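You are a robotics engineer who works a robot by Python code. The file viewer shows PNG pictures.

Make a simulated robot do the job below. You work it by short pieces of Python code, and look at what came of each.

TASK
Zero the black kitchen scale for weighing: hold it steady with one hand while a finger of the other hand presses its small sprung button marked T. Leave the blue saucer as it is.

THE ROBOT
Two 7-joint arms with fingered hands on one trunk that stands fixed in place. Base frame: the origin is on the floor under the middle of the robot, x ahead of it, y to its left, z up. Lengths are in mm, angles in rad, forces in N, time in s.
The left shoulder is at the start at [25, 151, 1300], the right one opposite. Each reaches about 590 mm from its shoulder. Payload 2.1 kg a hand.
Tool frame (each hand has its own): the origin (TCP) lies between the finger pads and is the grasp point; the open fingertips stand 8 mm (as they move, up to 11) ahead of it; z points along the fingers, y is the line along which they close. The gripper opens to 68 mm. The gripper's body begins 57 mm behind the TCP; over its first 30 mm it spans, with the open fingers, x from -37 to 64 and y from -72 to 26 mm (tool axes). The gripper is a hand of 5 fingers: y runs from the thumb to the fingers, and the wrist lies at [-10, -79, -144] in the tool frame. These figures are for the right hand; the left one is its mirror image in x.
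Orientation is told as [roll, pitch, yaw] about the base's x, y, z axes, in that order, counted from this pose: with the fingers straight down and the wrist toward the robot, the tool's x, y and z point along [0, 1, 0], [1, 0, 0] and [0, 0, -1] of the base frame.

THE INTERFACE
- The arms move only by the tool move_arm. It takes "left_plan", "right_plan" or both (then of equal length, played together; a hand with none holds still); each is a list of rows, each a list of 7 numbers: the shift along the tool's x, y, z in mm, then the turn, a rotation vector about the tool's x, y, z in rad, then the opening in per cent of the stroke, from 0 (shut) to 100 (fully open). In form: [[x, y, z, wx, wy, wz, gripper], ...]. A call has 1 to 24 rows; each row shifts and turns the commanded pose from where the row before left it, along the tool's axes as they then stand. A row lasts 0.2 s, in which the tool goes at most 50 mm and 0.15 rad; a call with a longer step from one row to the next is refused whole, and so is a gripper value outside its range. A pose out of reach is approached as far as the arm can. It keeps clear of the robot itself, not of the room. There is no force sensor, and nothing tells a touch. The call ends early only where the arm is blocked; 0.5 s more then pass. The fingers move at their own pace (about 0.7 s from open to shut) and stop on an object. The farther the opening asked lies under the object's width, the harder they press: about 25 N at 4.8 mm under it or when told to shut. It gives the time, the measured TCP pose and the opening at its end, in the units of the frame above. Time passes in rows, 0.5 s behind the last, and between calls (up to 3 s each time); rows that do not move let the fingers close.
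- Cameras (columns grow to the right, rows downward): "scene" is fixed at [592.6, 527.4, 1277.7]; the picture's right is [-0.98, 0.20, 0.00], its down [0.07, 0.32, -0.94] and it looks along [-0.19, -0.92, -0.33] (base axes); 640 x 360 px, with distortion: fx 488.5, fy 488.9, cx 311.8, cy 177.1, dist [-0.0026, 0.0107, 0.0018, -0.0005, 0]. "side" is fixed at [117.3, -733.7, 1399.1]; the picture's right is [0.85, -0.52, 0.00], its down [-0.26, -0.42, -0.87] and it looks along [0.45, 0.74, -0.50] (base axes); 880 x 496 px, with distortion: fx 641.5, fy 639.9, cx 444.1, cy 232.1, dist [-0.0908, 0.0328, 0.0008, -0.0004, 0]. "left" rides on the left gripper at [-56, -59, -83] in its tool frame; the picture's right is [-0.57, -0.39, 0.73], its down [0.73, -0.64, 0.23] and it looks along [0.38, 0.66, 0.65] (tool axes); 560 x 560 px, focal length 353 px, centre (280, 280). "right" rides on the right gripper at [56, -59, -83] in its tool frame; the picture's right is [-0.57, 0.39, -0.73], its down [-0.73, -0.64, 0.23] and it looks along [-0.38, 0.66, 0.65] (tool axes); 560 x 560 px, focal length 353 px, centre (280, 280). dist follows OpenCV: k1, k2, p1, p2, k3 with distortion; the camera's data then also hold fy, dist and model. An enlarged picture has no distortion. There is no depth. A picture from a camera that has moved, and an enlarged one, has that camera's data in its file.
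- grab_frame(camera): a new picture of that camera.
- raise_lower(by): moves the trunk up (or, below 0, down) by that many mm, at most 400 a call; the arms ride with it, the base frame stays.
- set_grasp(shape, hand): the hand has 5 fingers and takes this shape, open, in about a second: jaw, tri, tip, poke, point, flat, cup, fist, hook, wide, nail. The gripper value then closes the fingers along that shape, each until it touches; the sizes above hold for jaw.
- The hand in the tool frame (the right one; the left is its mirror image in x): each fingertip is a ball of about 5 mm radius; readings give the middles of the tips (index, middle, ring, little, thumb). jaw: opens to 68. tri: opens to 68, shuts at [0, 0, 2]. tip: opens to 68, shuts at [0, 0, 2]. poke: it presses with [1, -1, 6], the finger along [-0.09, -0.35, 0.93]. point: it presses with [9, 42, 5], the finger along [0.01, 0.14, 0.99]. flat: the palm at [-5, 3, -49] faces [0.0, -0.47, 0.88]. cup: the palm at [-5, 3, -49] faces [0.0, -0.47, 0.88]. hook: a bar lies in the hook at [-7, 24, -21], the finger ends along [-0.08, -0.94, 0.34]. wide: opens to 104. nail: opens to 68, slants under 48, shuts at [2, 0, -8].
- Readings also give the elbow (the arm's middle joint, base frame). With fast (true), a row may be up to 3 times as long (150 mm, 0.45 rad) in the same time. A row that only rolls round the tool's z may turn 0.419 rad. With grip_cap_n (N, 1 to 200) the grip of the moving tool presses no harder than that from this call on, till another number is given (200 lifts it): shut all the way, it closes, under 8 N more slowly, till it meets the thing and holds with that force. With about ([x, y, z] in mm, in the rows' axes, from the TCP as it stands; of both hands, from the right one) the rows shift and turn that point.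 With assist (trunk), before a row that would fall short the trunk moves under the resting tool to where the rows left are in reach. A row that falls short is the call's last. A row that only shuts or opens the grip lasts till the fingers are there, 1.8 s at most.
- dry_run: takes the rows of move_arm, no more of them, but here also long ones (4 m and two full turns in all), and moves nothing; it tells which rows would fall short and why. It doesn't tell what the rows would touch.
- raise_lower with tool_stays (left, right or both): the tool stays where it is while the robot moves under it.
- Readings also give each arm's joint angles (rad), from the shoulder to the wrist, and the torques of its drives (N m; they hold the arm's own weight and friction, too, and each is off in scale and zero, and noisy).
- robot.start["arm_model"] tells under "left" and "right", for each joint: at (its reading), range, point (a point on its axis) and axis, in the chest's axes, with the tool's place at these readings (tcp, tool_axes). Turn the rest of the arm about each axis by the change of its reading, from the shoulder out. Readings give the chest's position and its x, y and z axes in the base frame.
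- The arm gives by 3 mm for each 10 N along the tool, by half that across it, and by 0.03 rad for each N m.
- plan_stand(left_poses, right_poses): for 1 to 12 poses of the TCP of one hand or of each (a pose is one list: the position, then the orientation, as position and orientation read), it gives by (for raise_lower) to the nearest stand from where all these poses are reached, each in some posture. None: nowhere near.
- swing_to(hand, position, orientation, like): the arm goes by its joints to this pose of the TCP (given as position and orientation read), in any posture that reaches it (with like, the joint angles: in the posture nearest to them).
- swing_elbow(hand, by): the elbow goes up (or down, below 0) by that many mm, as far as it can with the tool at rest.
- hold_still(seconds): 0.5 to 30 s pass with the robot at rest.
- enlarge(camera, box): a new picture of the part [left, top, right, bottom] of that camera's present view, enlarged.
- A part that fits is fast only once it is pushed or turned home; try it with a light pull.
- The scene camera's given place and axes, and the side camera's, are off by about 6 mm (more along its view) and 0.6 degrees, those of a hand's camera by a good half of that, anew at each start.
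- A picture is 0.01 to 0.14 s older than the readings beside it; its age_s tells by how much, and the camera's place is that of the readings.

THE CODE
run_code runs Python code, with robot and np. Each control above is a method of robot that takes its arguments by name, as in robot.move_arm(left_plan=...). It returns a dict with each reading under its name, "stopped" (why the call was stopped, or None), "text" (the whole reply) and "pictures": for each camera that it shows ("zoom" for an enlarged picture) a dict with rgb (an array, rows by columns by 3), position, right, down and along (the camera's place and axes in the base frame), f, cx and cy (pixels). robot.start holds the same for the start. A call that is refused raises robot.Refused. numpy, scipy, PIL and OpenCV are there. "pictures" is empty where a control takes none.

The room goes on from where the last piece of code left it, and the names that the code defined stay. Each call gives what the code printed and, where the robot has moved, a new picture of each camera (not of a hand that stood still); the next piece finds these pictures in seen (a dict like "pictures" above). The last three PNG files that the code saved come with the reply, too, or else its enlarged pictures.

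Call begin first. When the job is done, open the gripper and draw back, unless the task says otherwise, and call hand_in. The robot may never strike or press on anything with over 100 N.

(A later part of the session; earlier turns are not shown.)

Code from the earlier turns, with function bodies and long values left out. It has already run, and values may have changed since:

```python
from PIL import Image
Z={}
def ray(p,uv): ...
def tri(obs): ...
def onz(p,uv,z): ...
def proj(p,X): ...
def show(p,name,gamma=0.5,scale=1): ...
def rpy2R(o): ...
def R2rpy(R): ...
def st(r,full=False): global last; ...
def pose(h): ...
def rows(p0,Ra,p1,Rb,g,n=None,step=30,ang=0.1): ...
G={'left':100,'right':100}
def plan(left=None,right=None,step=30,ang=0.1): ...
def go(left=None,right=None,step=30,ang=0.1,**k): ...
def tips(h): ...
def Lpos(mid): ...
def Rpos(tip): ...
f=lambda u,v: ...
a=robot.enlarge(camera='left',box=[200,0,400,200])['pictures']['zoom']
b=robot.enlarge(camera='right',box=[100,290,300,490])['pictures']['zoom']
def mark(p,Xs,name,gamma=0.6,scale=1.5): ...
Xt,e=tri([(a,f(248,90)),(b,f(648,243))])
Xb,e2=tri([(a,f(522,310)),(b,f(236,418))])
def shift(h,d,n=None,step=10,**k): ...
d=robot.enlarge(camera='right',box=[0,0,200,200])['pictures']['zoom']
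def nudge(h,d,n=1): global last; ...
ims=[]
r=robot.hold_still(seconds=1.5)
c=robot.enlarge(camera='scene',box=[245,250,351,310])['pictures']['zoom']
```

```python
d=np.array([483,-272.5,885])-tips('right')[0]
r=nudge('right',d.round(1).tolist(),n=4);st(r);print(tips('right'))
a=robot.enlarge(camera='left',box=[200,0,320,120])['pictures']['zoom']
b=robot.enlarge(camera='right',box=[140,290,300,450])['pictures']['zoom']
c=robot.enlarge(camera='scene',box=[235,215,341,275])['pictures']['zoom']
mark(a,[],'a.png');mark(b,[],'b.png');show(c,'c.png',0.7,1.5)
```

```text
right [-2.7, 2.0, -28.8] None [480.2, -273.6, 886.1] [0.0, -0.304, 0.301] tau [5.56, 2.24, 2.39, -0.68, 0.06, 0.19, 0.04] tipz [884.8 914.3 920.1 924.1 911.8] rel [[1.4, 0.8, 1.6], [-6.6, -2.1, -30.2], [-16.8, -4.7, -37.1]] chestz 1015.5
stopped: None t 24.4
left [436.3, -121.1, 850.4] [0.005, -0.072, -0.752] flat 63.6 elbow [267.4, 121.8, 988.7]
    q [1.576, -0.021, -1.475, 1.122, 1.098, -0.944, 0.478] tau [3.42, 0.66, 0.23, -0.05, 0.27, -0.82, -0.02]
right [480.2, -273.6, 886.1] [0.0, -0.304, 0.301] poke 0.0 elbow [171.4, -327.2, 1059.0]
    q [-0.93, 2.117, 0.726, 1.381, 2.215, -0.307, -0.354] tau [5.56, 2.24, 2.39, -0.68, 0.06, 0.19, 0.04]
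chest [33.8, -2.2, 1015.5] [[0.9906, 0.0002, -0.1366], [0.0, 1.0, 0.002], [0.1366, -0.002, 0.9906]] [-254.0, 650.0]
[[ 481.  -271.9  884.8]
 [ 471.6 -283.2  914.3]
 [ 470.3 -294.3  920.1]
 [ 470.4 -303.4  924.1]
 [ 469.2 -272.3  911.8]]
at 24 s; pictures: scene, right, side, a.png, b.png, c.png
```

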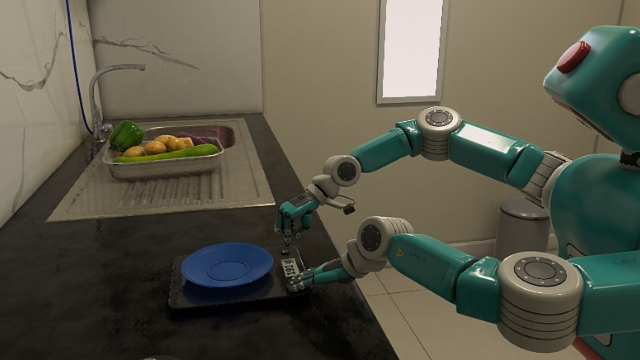

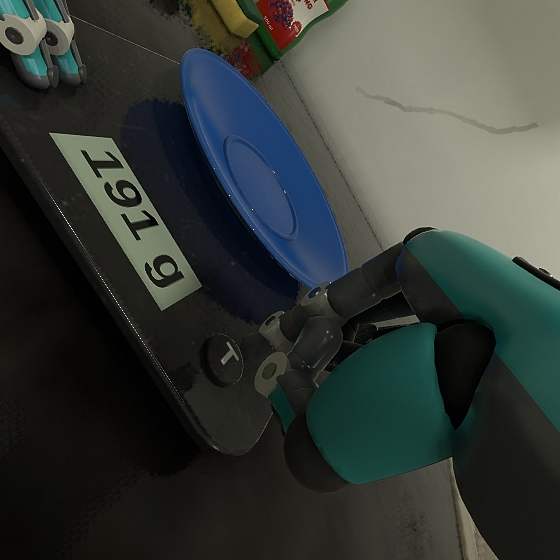

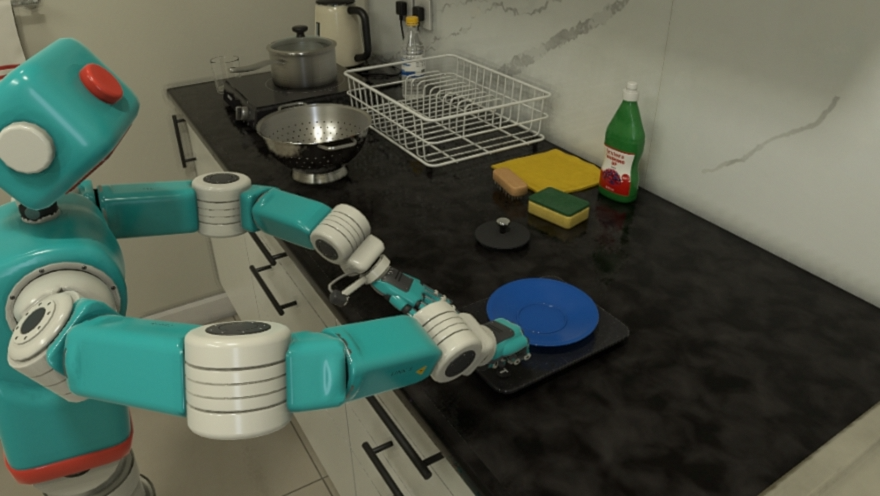

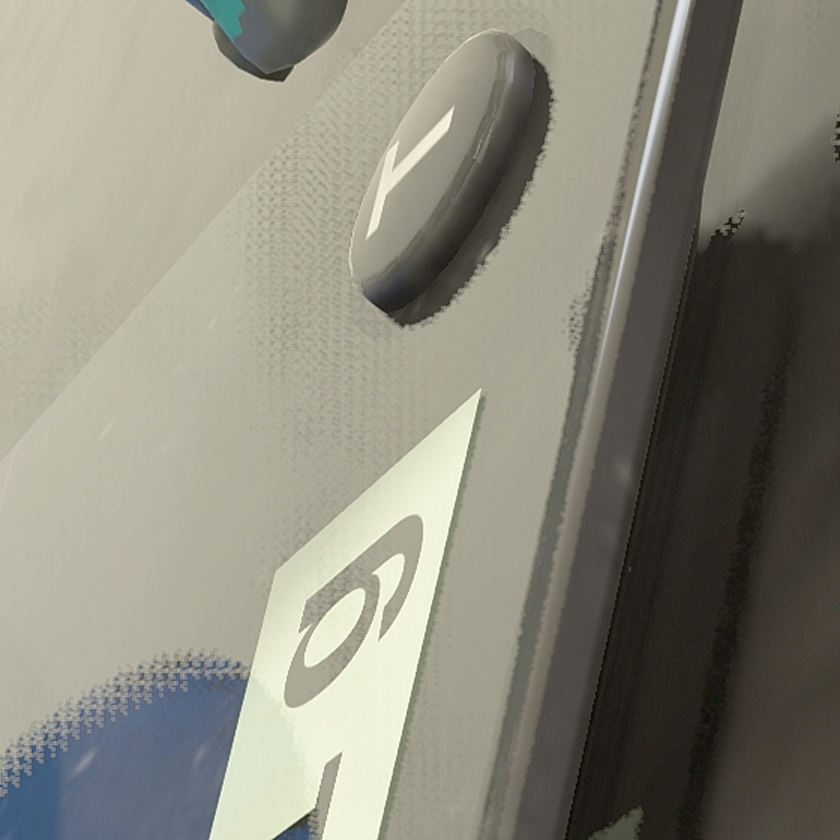

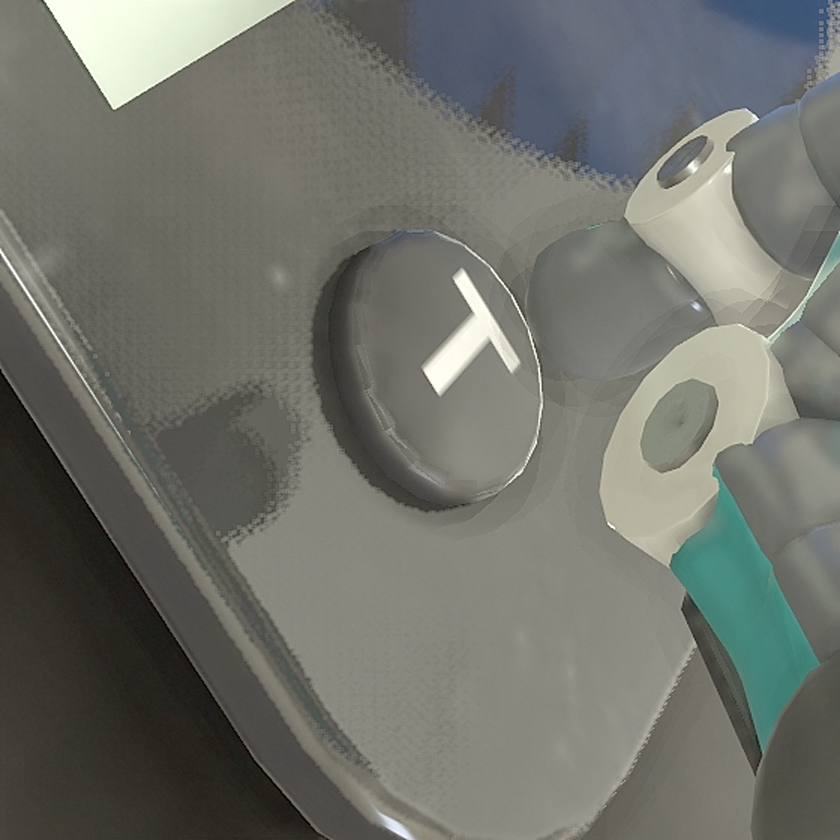

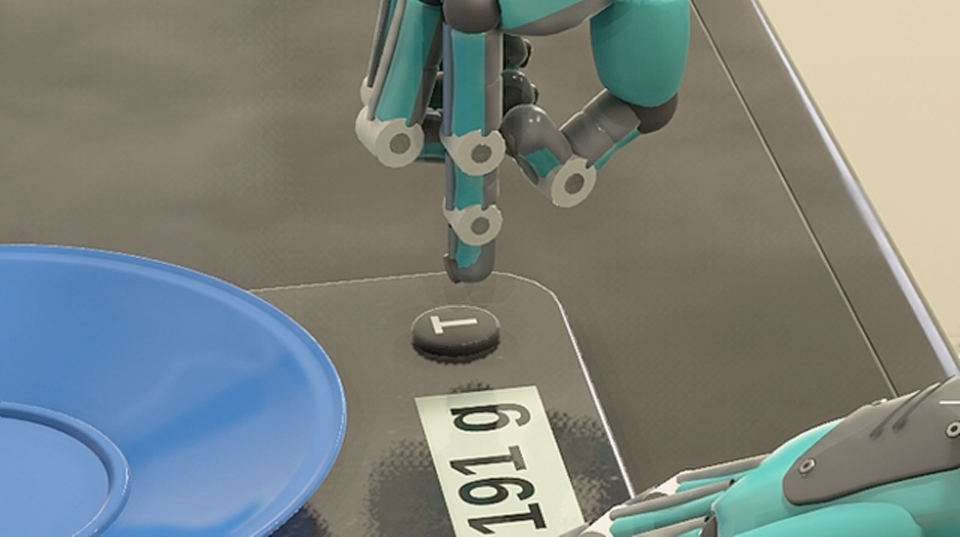

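```python
Xt,e=tri([(a,f(285,5)),(b,f(603,303)),(c,f(471,260))]);Xb,e2=tri([(a,f(425,157)),(b,f(450,362)),(c,f(456,327))])
print(Xt,e,Xb,e2,Xb-Xt)
Xt,e=tri([(b,f(603,303)),(c,f(471,260))]);Xb,e2=tri([(b,f(450,362)),(c,f(456,327))])
print(Xt,e,Xb,e2,Xb-Xt)
Xt,e=tri([(b,f(603,303)),(a,f(285,5))]);Xb,e2=tri([(b,f(450,362)),(a,f(425,157))])
print(Xt,e,Xb,e2,Xb-Xt)
```

```text
[ 479.  -268.6  878.6] [ 4.1  6.8 10.4] [ 482.3 -269.7  863.9] [ 5.5  6.  11. ] [  3.3  -1.1 -14.7]
[ 479.3 -269.6  875.5] [8.4 8.4] [ 483.  -270.6  859.7] [8.3 8.3] [  3.7  -0.9 -15.9]
[ 484.2 -274.   881.1] [0. 0.] [ 485.  -273.6  867.9] [0.4 0.4] [  0.8   0.4 -13.1]
at 24 s; pictures: none, as the robot has not moved
```

```python
ims=[]
def snap():
    p=robot.enlarge(camera='scene',box=[255,230,325,300])['pictures']['zoom']['rgb']
    w=p.shape[1];h=p.shape[0]
    ims.append(p[:,(w-h)//2:(w+h)//2])
def strip(name):
    Image.fromarray((255*(np.hstack(ims)/255.)**0.7).astype(np.uint8)).save(name)
r=nudge('right',[2.5,-0.4,-5],n=2);snap()
r=nudge('right',[0,0,-2]);snap()
r=nudge('right',[0,0,-2]);snap()
st(r)
b=robot.enlarge(camera='right',box=[170,280,330,440])['pictures']['zoom'];mark(b,[],'b.png')
strip('a.png')
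```

```text
right [2.5, -0.4, -5] None [483.1, -274.2, 880.7] [0.0, -0.304, 0.301] tau [5.58, 1.62, 2.22, -0.53, 0.04, 0.24, 0.07] tipz [879.4 908.9 914.7 918.7 906.4] rel [[1.4, 0.8, 1.6], [-6.6, -2.1, -30.2], [-16.8, -4.7, -37.1]] chestz 1015.6
right [0, 0, -2] None [483.7, -275.8, 878.7] [0.0, -0.304, 0.301] tau [4.66, 1.27, 2.72, -0.96, 0.17, 0.22, -0.01] tipz [877.4 906.9 912.7 916.7 904.4] rel [[1.4, 0.8, 1.6], [-6.6, -2.1, -30.2], [-16.8, -4.7, -37.1]] chestz 1015.6
right [0, 0, -2] None [481.8, -274.9, 876.8] [0.0, -0.304, 0.301] tau [4.85, 1.55, 2.35, -0.65, 0.1, 0.15, 0.02] tipz [875.5 905.  910.8 914.8 902.5] rel [[1.4, 0.8, 1.6], [-6.6, -2.1, -30.2], [-16.8, -4.7, -37.1]] chestz 1015.6
stopped: None t 26.7
left [436.7, -121.6, 851.8] [0.006, -0.075, -0.753] flat 63.6 elbow [266.2, 121.4, 991.6]
    q [1.576, -0.021, -1.475, 1.124, 1.098, -0.942, 0.48] tau [2.85, 0.27, -0.09, -0.19, 0.33, -1.02, -0.03]
right [481.8, -274.9, 876.8] [0.0, -0.304, 0.301] poke 0.0 elbow [173.9, -326.3, 1051.0]
    q [-0.995, 2.119, 0.77, 1.351, 2.236, -0.297, -0.398] tau [4.85, 1.55, 2.35, -0.65, 0.1, 0.15, 0.02]
chest [33.7, -2.2, 1015.6] [[0.9906, 0.0003, -0.1365], [0.0, 1.0, 0.0019], [0.1365, -0.0019, 0.9906]] [-254.0, 650.0]
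at 27 s; pictures: scene, right, side, b.png, a.png
```

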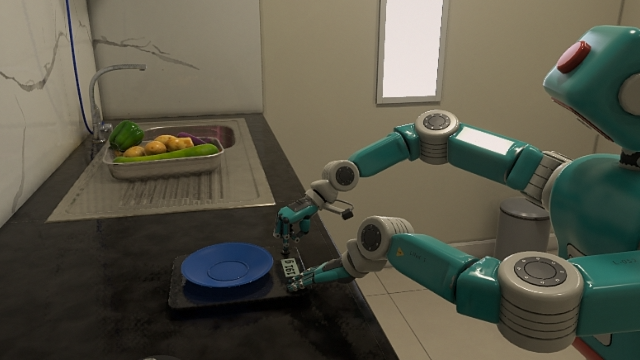

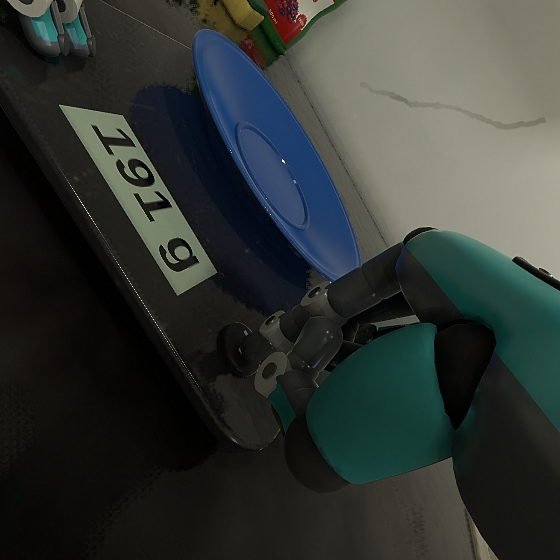

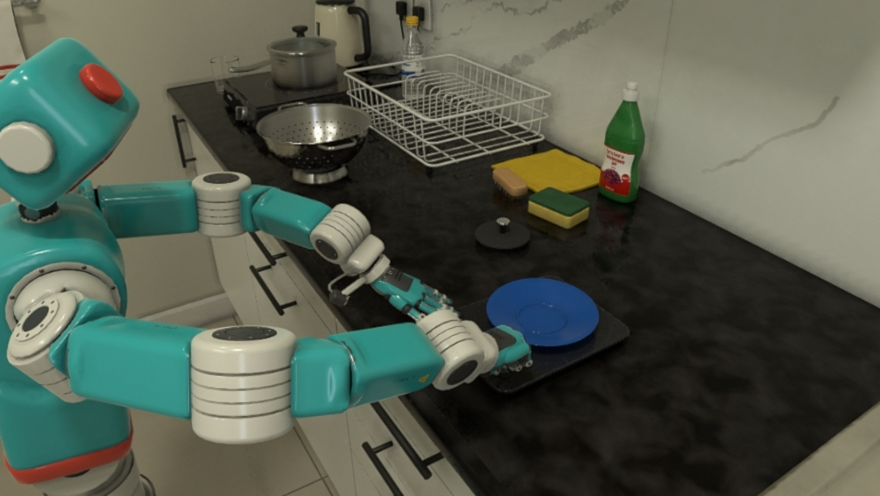

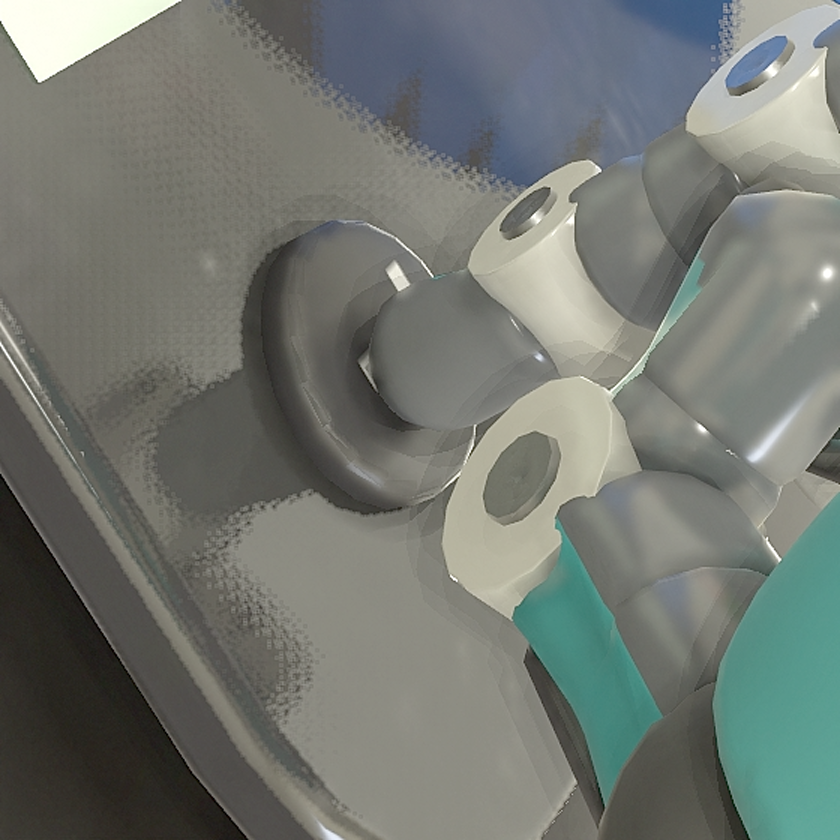

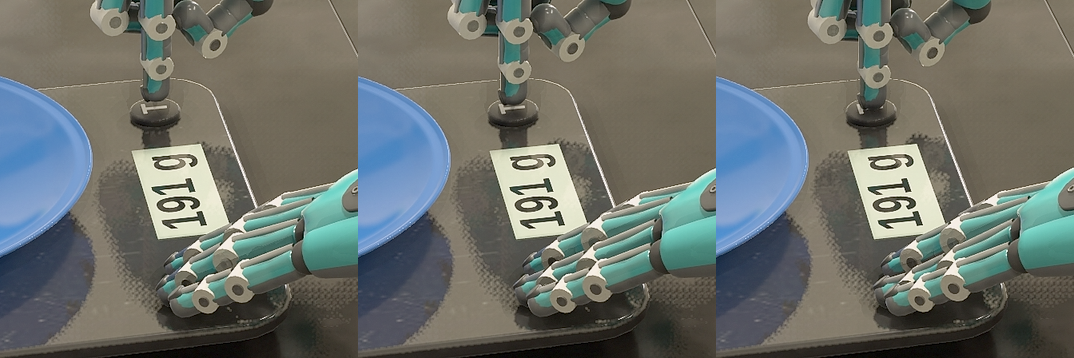

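```python
ims=[]
r=nudge('right',[0,0.5,-2]);snap()
r=nudge('right',[0,0,-2]);snap()
st(r)
b=robot.enlarge(camera='right',box=[170,280,330,440])['pictures']['zoom'];mark(b,[],'b.png')
strip('a.png')
```

```text
right [0, 0.5, -2] None [481.3, -274.9, 875.0] [0.0, -0.306, 0.301] tau [3.25, 1.57, 1.56, -0.66, 0.01, -0.14, -0.05] tipz [873.7 903.2 909.  913.  900.7] rel [[1.4, 0.8, 1.6], [-6.6, -2.1, -30.2], [-16.8, -4.7, -37.1]] chestz 1015.7
right [0, 0, -2] None [481.3, -274.8, 874.6] [0.0, -0.306, 0.301] tau [2.38, 1.71, 1.01, -0.46, 0.02, -0.38, -0.06] tipz [872.6 902.8 908.6 912.6 900.3] rel [[0.9, 0.7, 2.3], [-6.6, -2.1, -30.2], [-16.8, -4.7, -37.1]] chestz 1015.7
stopped: None t 28.2
left [436.6, -121.4, 851.7] [0.005, -0.072, -0.752] flat 63.6 elbow [266.5, 120.9, 987.3]
    q [1.576, -0.024, -1.475, 1.117, 1.1, -0.942, 0.475] tau [2.96, 0.28, -0.07, -0.18, 0.31, -1.07, -0.02]
right [481.3, -274.8, 874.6] [0.0, -0.306, 0.301] poke 0.0 elbow [177.4, -325.9, 1047.9]
    q [-1.016, 2.119, 0.784, 1.342, 2.244, -0.29, -0.41] tau [2.38, 1.71, 1.01, -0.46, 0.02, -0.38, -0.06]
chest [32.9, -1.0, 1015.7] [[0.9907, 0.0002, -0.1358], [0.0, 1.0, 0.0016], [0.1358, -0.0016, 0.9907]] [-254.0, 650.0]
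at 28 s; pictures: scene, side, b.png, a.png
```

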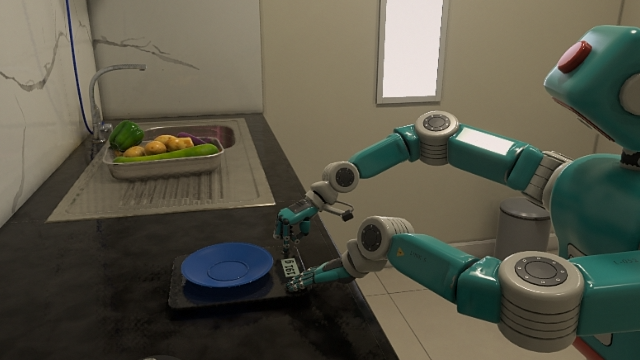

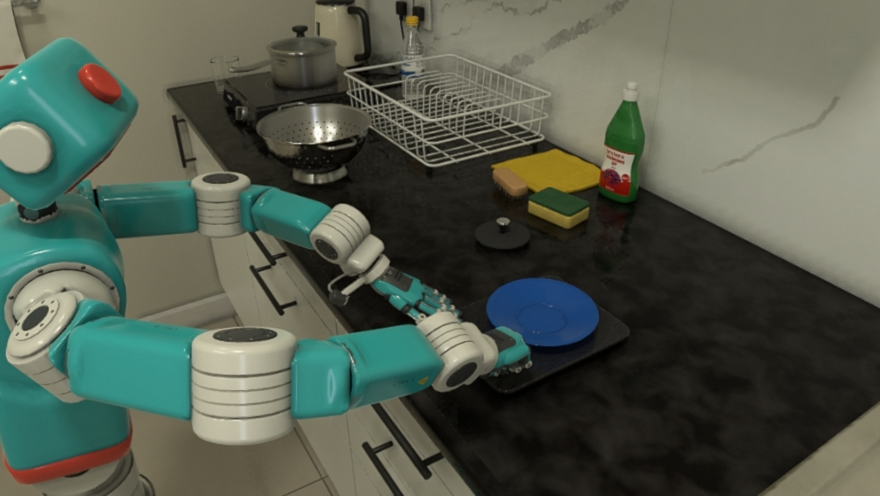

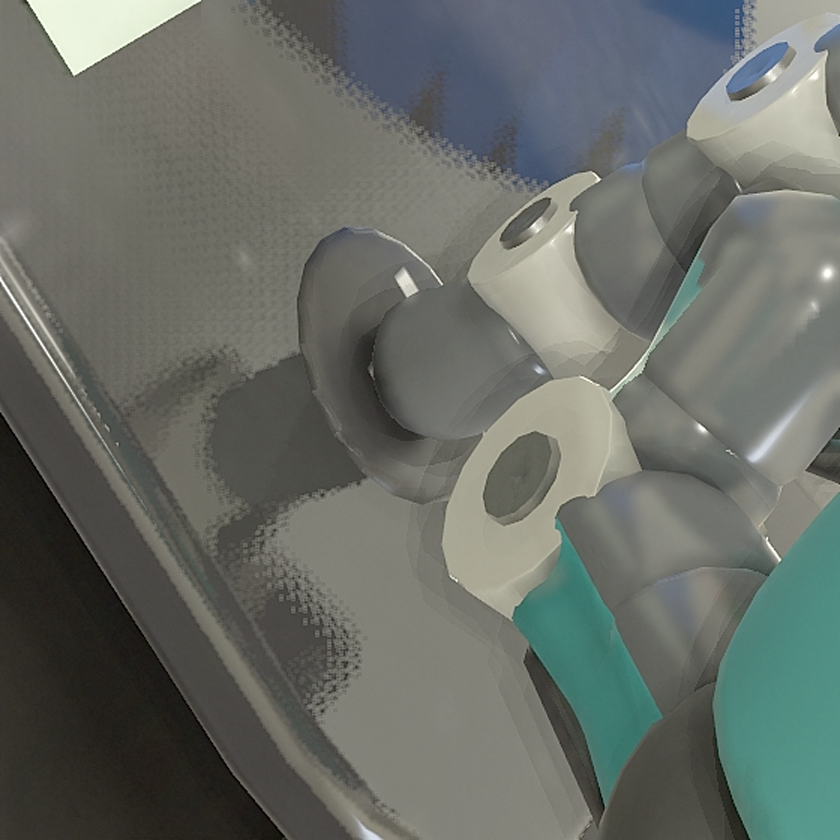

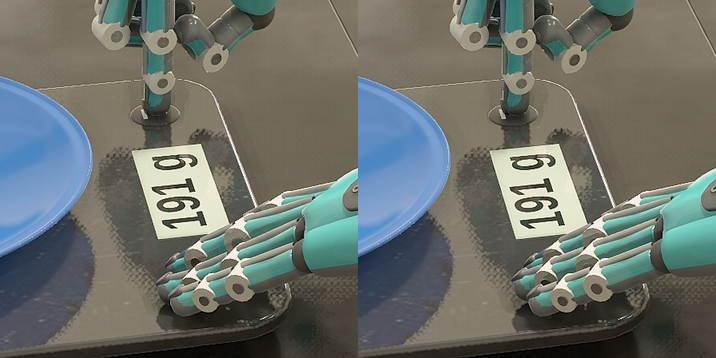

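```python
ims=[]
r=nudge('right',[0,0,16],n=2);snap()
r=robot.hold_still(seconds=1.5);snap();st(r)
strip('a.png')
```

```text
right [0, 0, 16] None [481.8, -273.6, 886.3] [0.0, -0.304, 0.301] tau [5.23, 1.67, 2.29, -0.56, 0.03, 0.25, 0.04] tipz [885.  914.5 920.3 924.3 912. ] rel [[2.0, -0.5, 1.2], [-6.6, -2.1, -30.2], [-16.8, -4.7, -37.1]] chestz 1015.6
stopped: None t 30.7
left [437.3, -121.1, 853.4] [0.005, -0.074, -0.752] flat 63.6 elbow [265.8, 119.1, 990.5]
    q [1.576, -0.021, -1.475, 1.124, 1.096, -0.942, 0.48] tau [2.67, 0.46, -0.25, -0.07, 0.38, -1.12, -0.03]
right [481.6, -273.7, 886.3] [0.0, -0.304, 0.301] poke 0.0 elbow [174.4, -326.1, 1056.4]
    q [-0.946, 2.119, 0.747, 1.365, 2.218, -0.318, -0.363] tau [5.24, 1.7, 2.46, -0.66, 0.08, 0.27, 0.03]
chest [33.6, -1.3, 1015.7] [[0.9906, 0.0003, -0.1366], [0.0, 1.0, 0.002], [0.1366, -0.002, 0.9906]] [-254.0, 650.0]
at 31 s; pictures: scene, right, side, a.png
```

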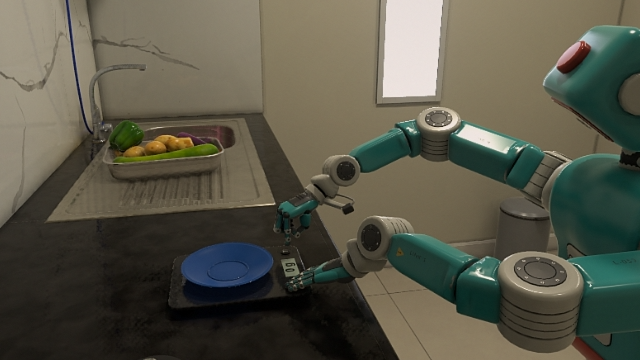

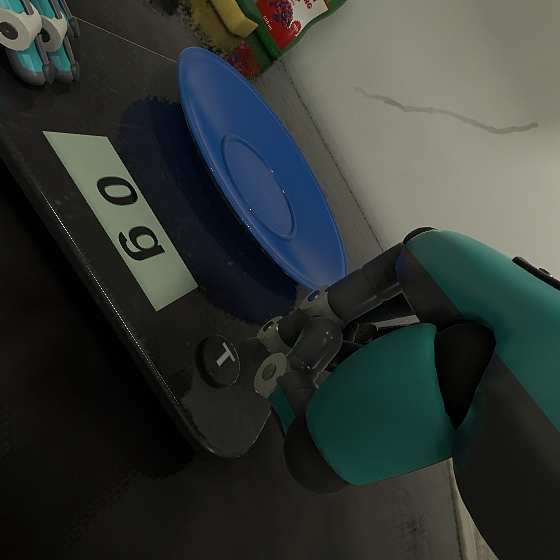

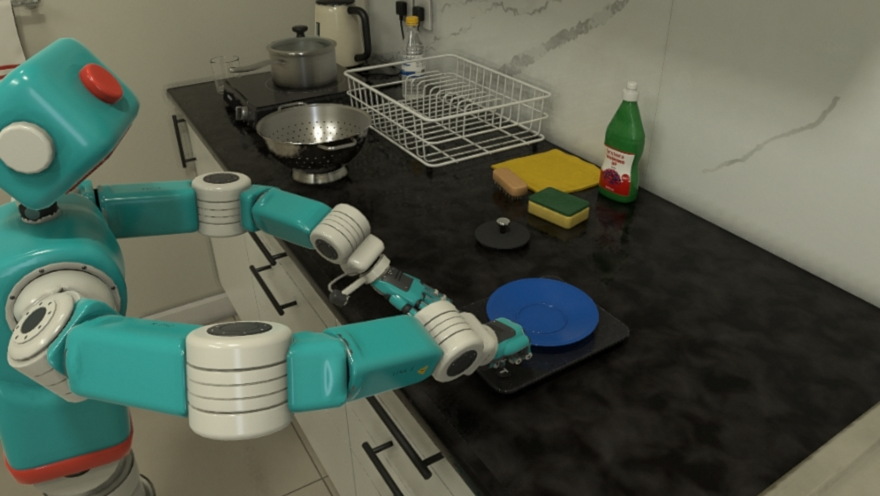

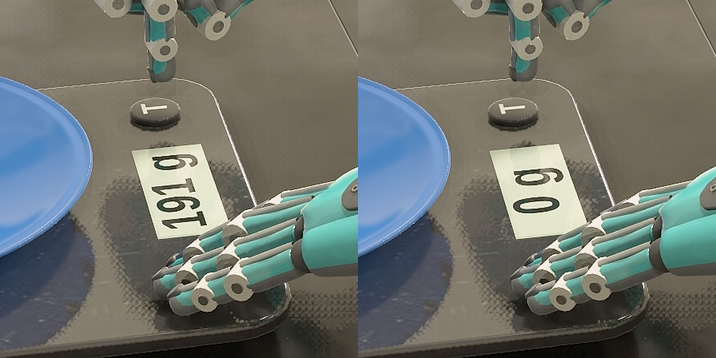

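```python
ims=[]
r=nudge('right',[0,0,50],n=4)
r=nudge('left',[0,0,20],n=4);snap()
r=nudge('left',[0,0,50],n=3)
pl=plan(left=([380,20,1000],[0,-0.3,-0.55]),right=([390,-310,1000],[0,-0.3,0.25]),step=20)
print(robot.dry_run(**pl)['text'])
r=robot.hold_still(seconds=2);snap();st(r)
strip('a.png')
```

```text
right [0, 0, 50] None [479.9, -274.0, 936.2] [-0.002, -0.304, 0.301] tau [5.33, 1.89, 2.19, -0.61, 0.0, 0.29, 0.07] tipz [934.5 964.4 970.2 974.2 961.9] rel [[2.3, -2.7, 0.9], [-6.6, -2.1, -30.2], [-16.8, -4.7, -37.1]] chestz 1015.7
left [0, 0, 20] None [436.7, -120.5, 866.8] [-0.003, -0.053, -0.752] tau [6.46, -0.53, 2.51, 0.27, -0.06, 0.22, -0.08] tipz [887.3 877.8 887.6 894.1 899.5] rel [[-8.4, 62.3, -17.2], [7.6, 65.2, -7.6], [21.3, 66.7, -17.4]] chestz 1014.8
left [0, 0, 50] None [437.9, -122.6, 916.3] [-0.003, -0.053, -0.752] tau [6.61, 0.59, 2.48, 0.61, -0.1, 0.21, 0.0] tipz [936.8 931.1 937.1 943.6 949. ] rel [[-8.4, 62.3, -17.2], [6.6, 68.1, -11.2], [21.3, 66.7, -17.4]] chestz 1017.8
every row is in reach
left fingertips at the last pose, as now bent (base frame): [[420.0, -14.0, 1038.0], [434.0, -5.0, 1033.0], [438.0, 9.0, 1038.0], [431.0, 31.0, 1042.0], [386.0, -16.0, 1043.0]]
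right fingertips at the last pose, as now bent (base frame): [[390.0, -308.0, 1001.0], [383.0, -318.0, 1031.0], [381.0, -330.0, 1036.0], [381.0, -338.0, 1039.0], [382.0, -308.0, 1027.0]]
stopped: None t 36.7
left [437.9, -122.6, 916.2] [-0.003, -0.053, -0.752] flat 63.6 elbow [266.1, 116.8, 1032.3]
    q [1.761, -0.045, -1.449, 1.072, 1.29, -1.051, 0.424] tau [6.37, 0.1, 2.36, 0.48, -0.1, 0.26, -0.04]
right [480.1, -274.2, 935.7] [0.0, -0.304, 0.301] poke 0.0 elbow [166.4, -325.9, 1080.2]
    q [-0.785, 2.129, 0.726, 1.361, 2.189, -0.454, -0.291] tau [4.89, 2.32, 2.54, -0.78, 0.08, 0.25, 0.03]
chest [34.8, -2.8, 1017.8] [[0.9906, 0.0003, -0.1365], [0.0, 1.0, 0.0021], [0.1365, -0.0021, 0.9906]] [-254.0, 650.0]
at 37 s; pictures: scene, right, left, side, a.png
```

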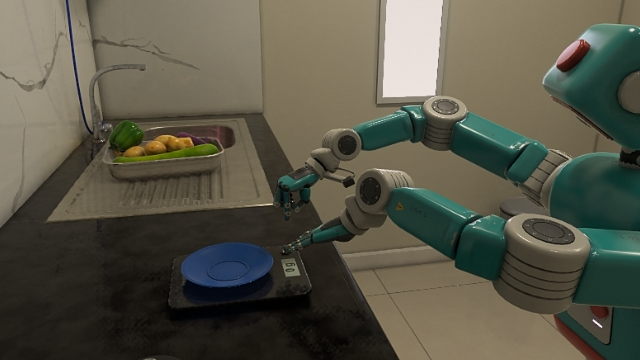

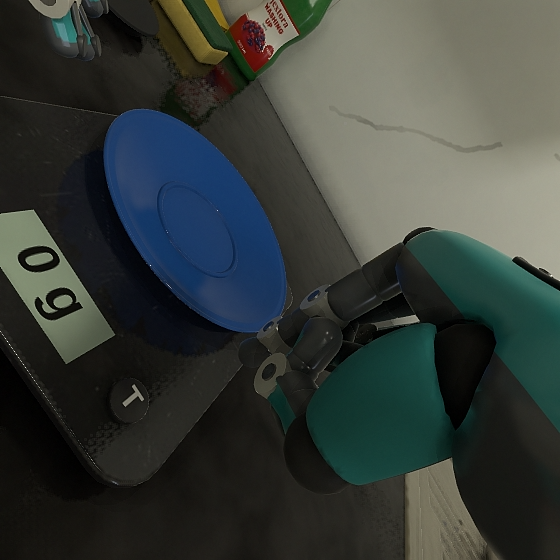

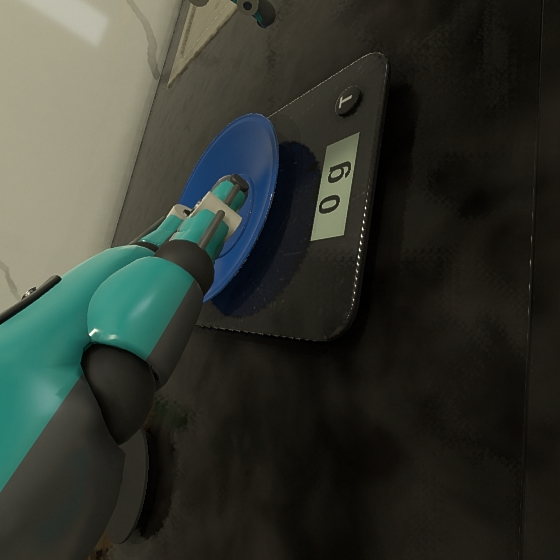

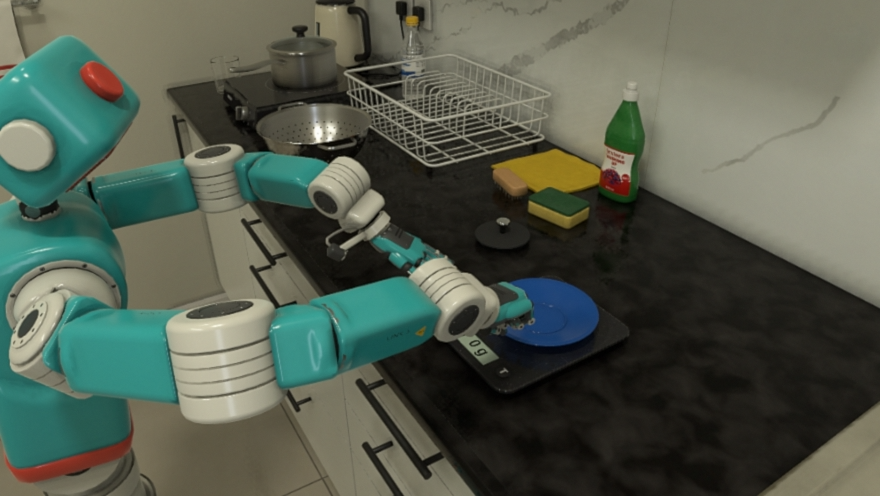

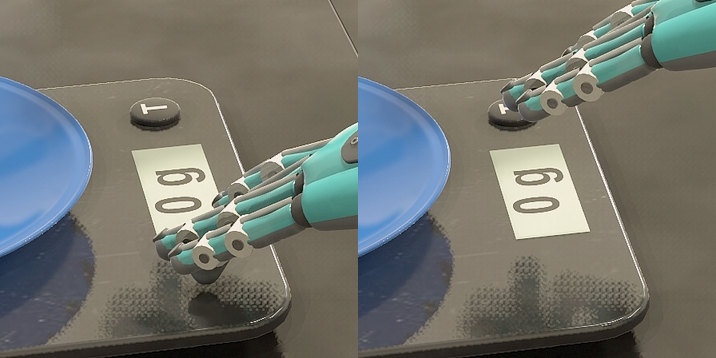

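```python
r=go(left=([380,20,1010],[0,-0.3,-0.55]),right=([380,-320,1010],[0,-0.3,0.25]),step=20)
r=robot.set_grasp(shape='jaw',hand='right');r=robot.set_grasp(shape='jaw',hand='left')
r=robot.hold_still(seconds=3);st(r)
e=robot.enlarge(camera='scene',box=[155,225,325,325])['pictures']['zoom']
Image.fromarray(np.hstack([Z['scene']['rgb'],e['rgb']])).save('a.png')
```

```text
stopped: None t 39.9
left [375.7, 21.1, 1011.9] [0.0, -0.299, -0.549] flat 63.6 elbow [216.3, 278.7, 1067.1]
    q [1.967, 0.737, -1.333, 2.059, 1.232, -1.196, 0.892] tau [5.22, -0.68, 2.68, -0.53, -0.21, 0.22, -0.05]
right [381.4, -318.8, 1011.6] [-0.001, -0.299, 0.253] poke 0.0 elbow [79.4, -366.0, 1049.0]
    q [-0.045, 1.688, 0.572, 1.674, 1.805, -0.998, -0.082] tau [2.49, 5.0, 2.54, -0.26, 0.08, 0.27, 0.04]
chest [34.3, -2.2, 1016.8] [[0.9906, 0.0002, -0.1365], [0.0, 1.0, 0.0013], [0.1365, -0.0012, 0.9906]] [-254.0, 650.0]
  !! left joints allow a turn about the tool's z of: [2.618, -2.967]
  !! right joints allow a turn about the tool's z of: [2.967, -1.396]
stopped: None t 44.7
left [375.6, 21.1, 1011.9] [0.001, -0.301, -0.55] jaw 67.4 elbow [216.3, 278.7, 1067.1]
    q [1.967, 0.737, -1.333, 2.059, 1.232, -1.196, 0.892] tau [4.81, -0.34, 2.46, -0.39, -0.23, 0.23, -0.03]
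right [381.4, -318.8, 1011.6] [-0.001, -0.299, 0.253] jaw 67.6 elbow [79.4, -366.0, 1049.0]
    q [-0.045, 1.688, 0.572, 1.674, 1.805, -0.998, -0.082] tau [2.67, 4.76, 2.56, -0.18, 0.06, 0.28, 0.04]
chest [34.3, -2.2, 1016.8] [[0.9906, 0.0002, -0.1365], [0.0, 1.0, 0.0013], [0.1365, -0.0012, 0.9906]] [-254.0, 650.0]
at 45 s; pictures: scene, right, left, side, a.png
```

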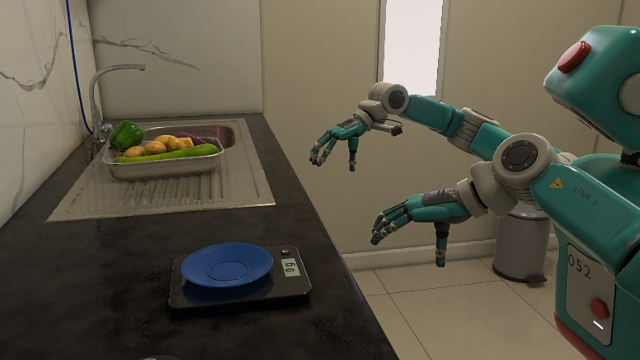

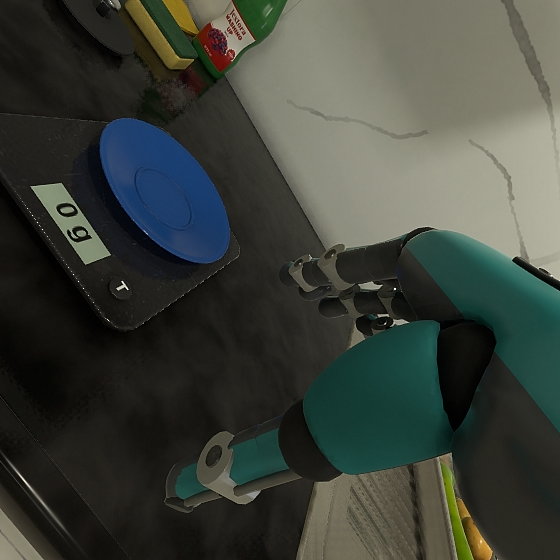

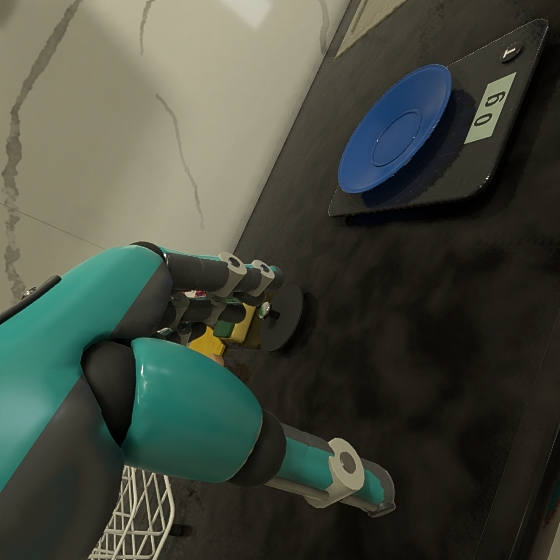

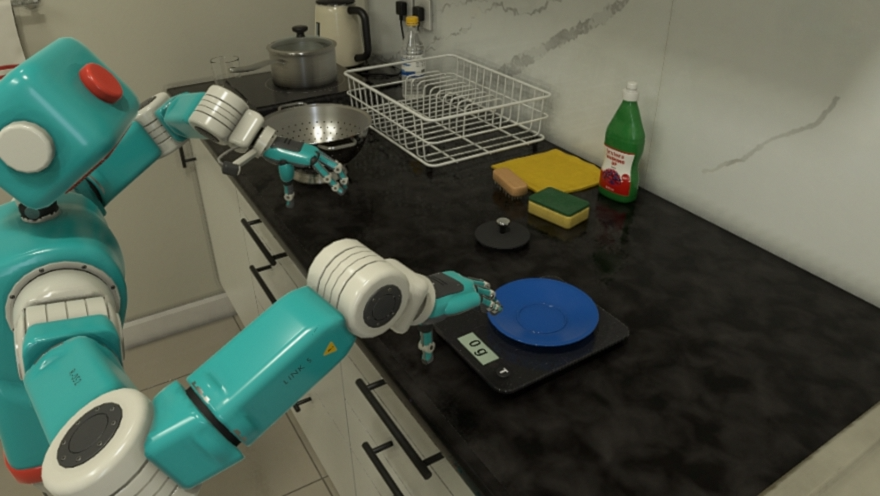

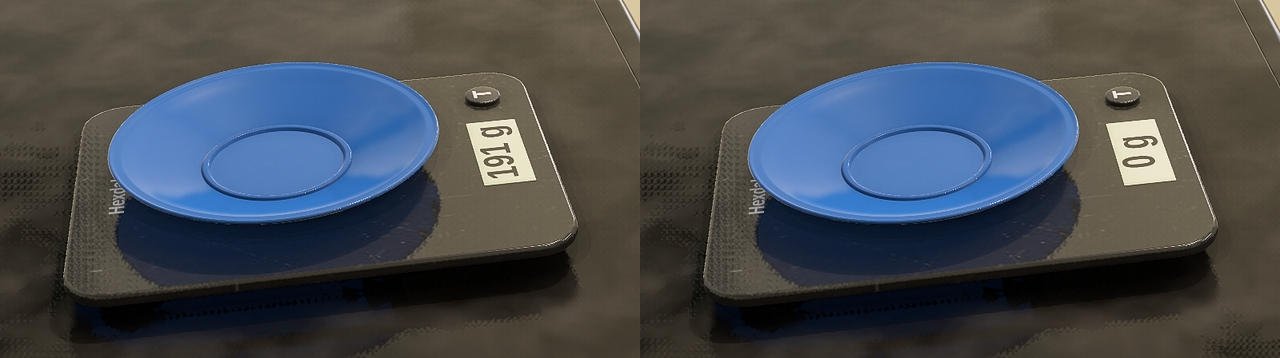

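Request:
hand_in()

```text
Handed in.
```

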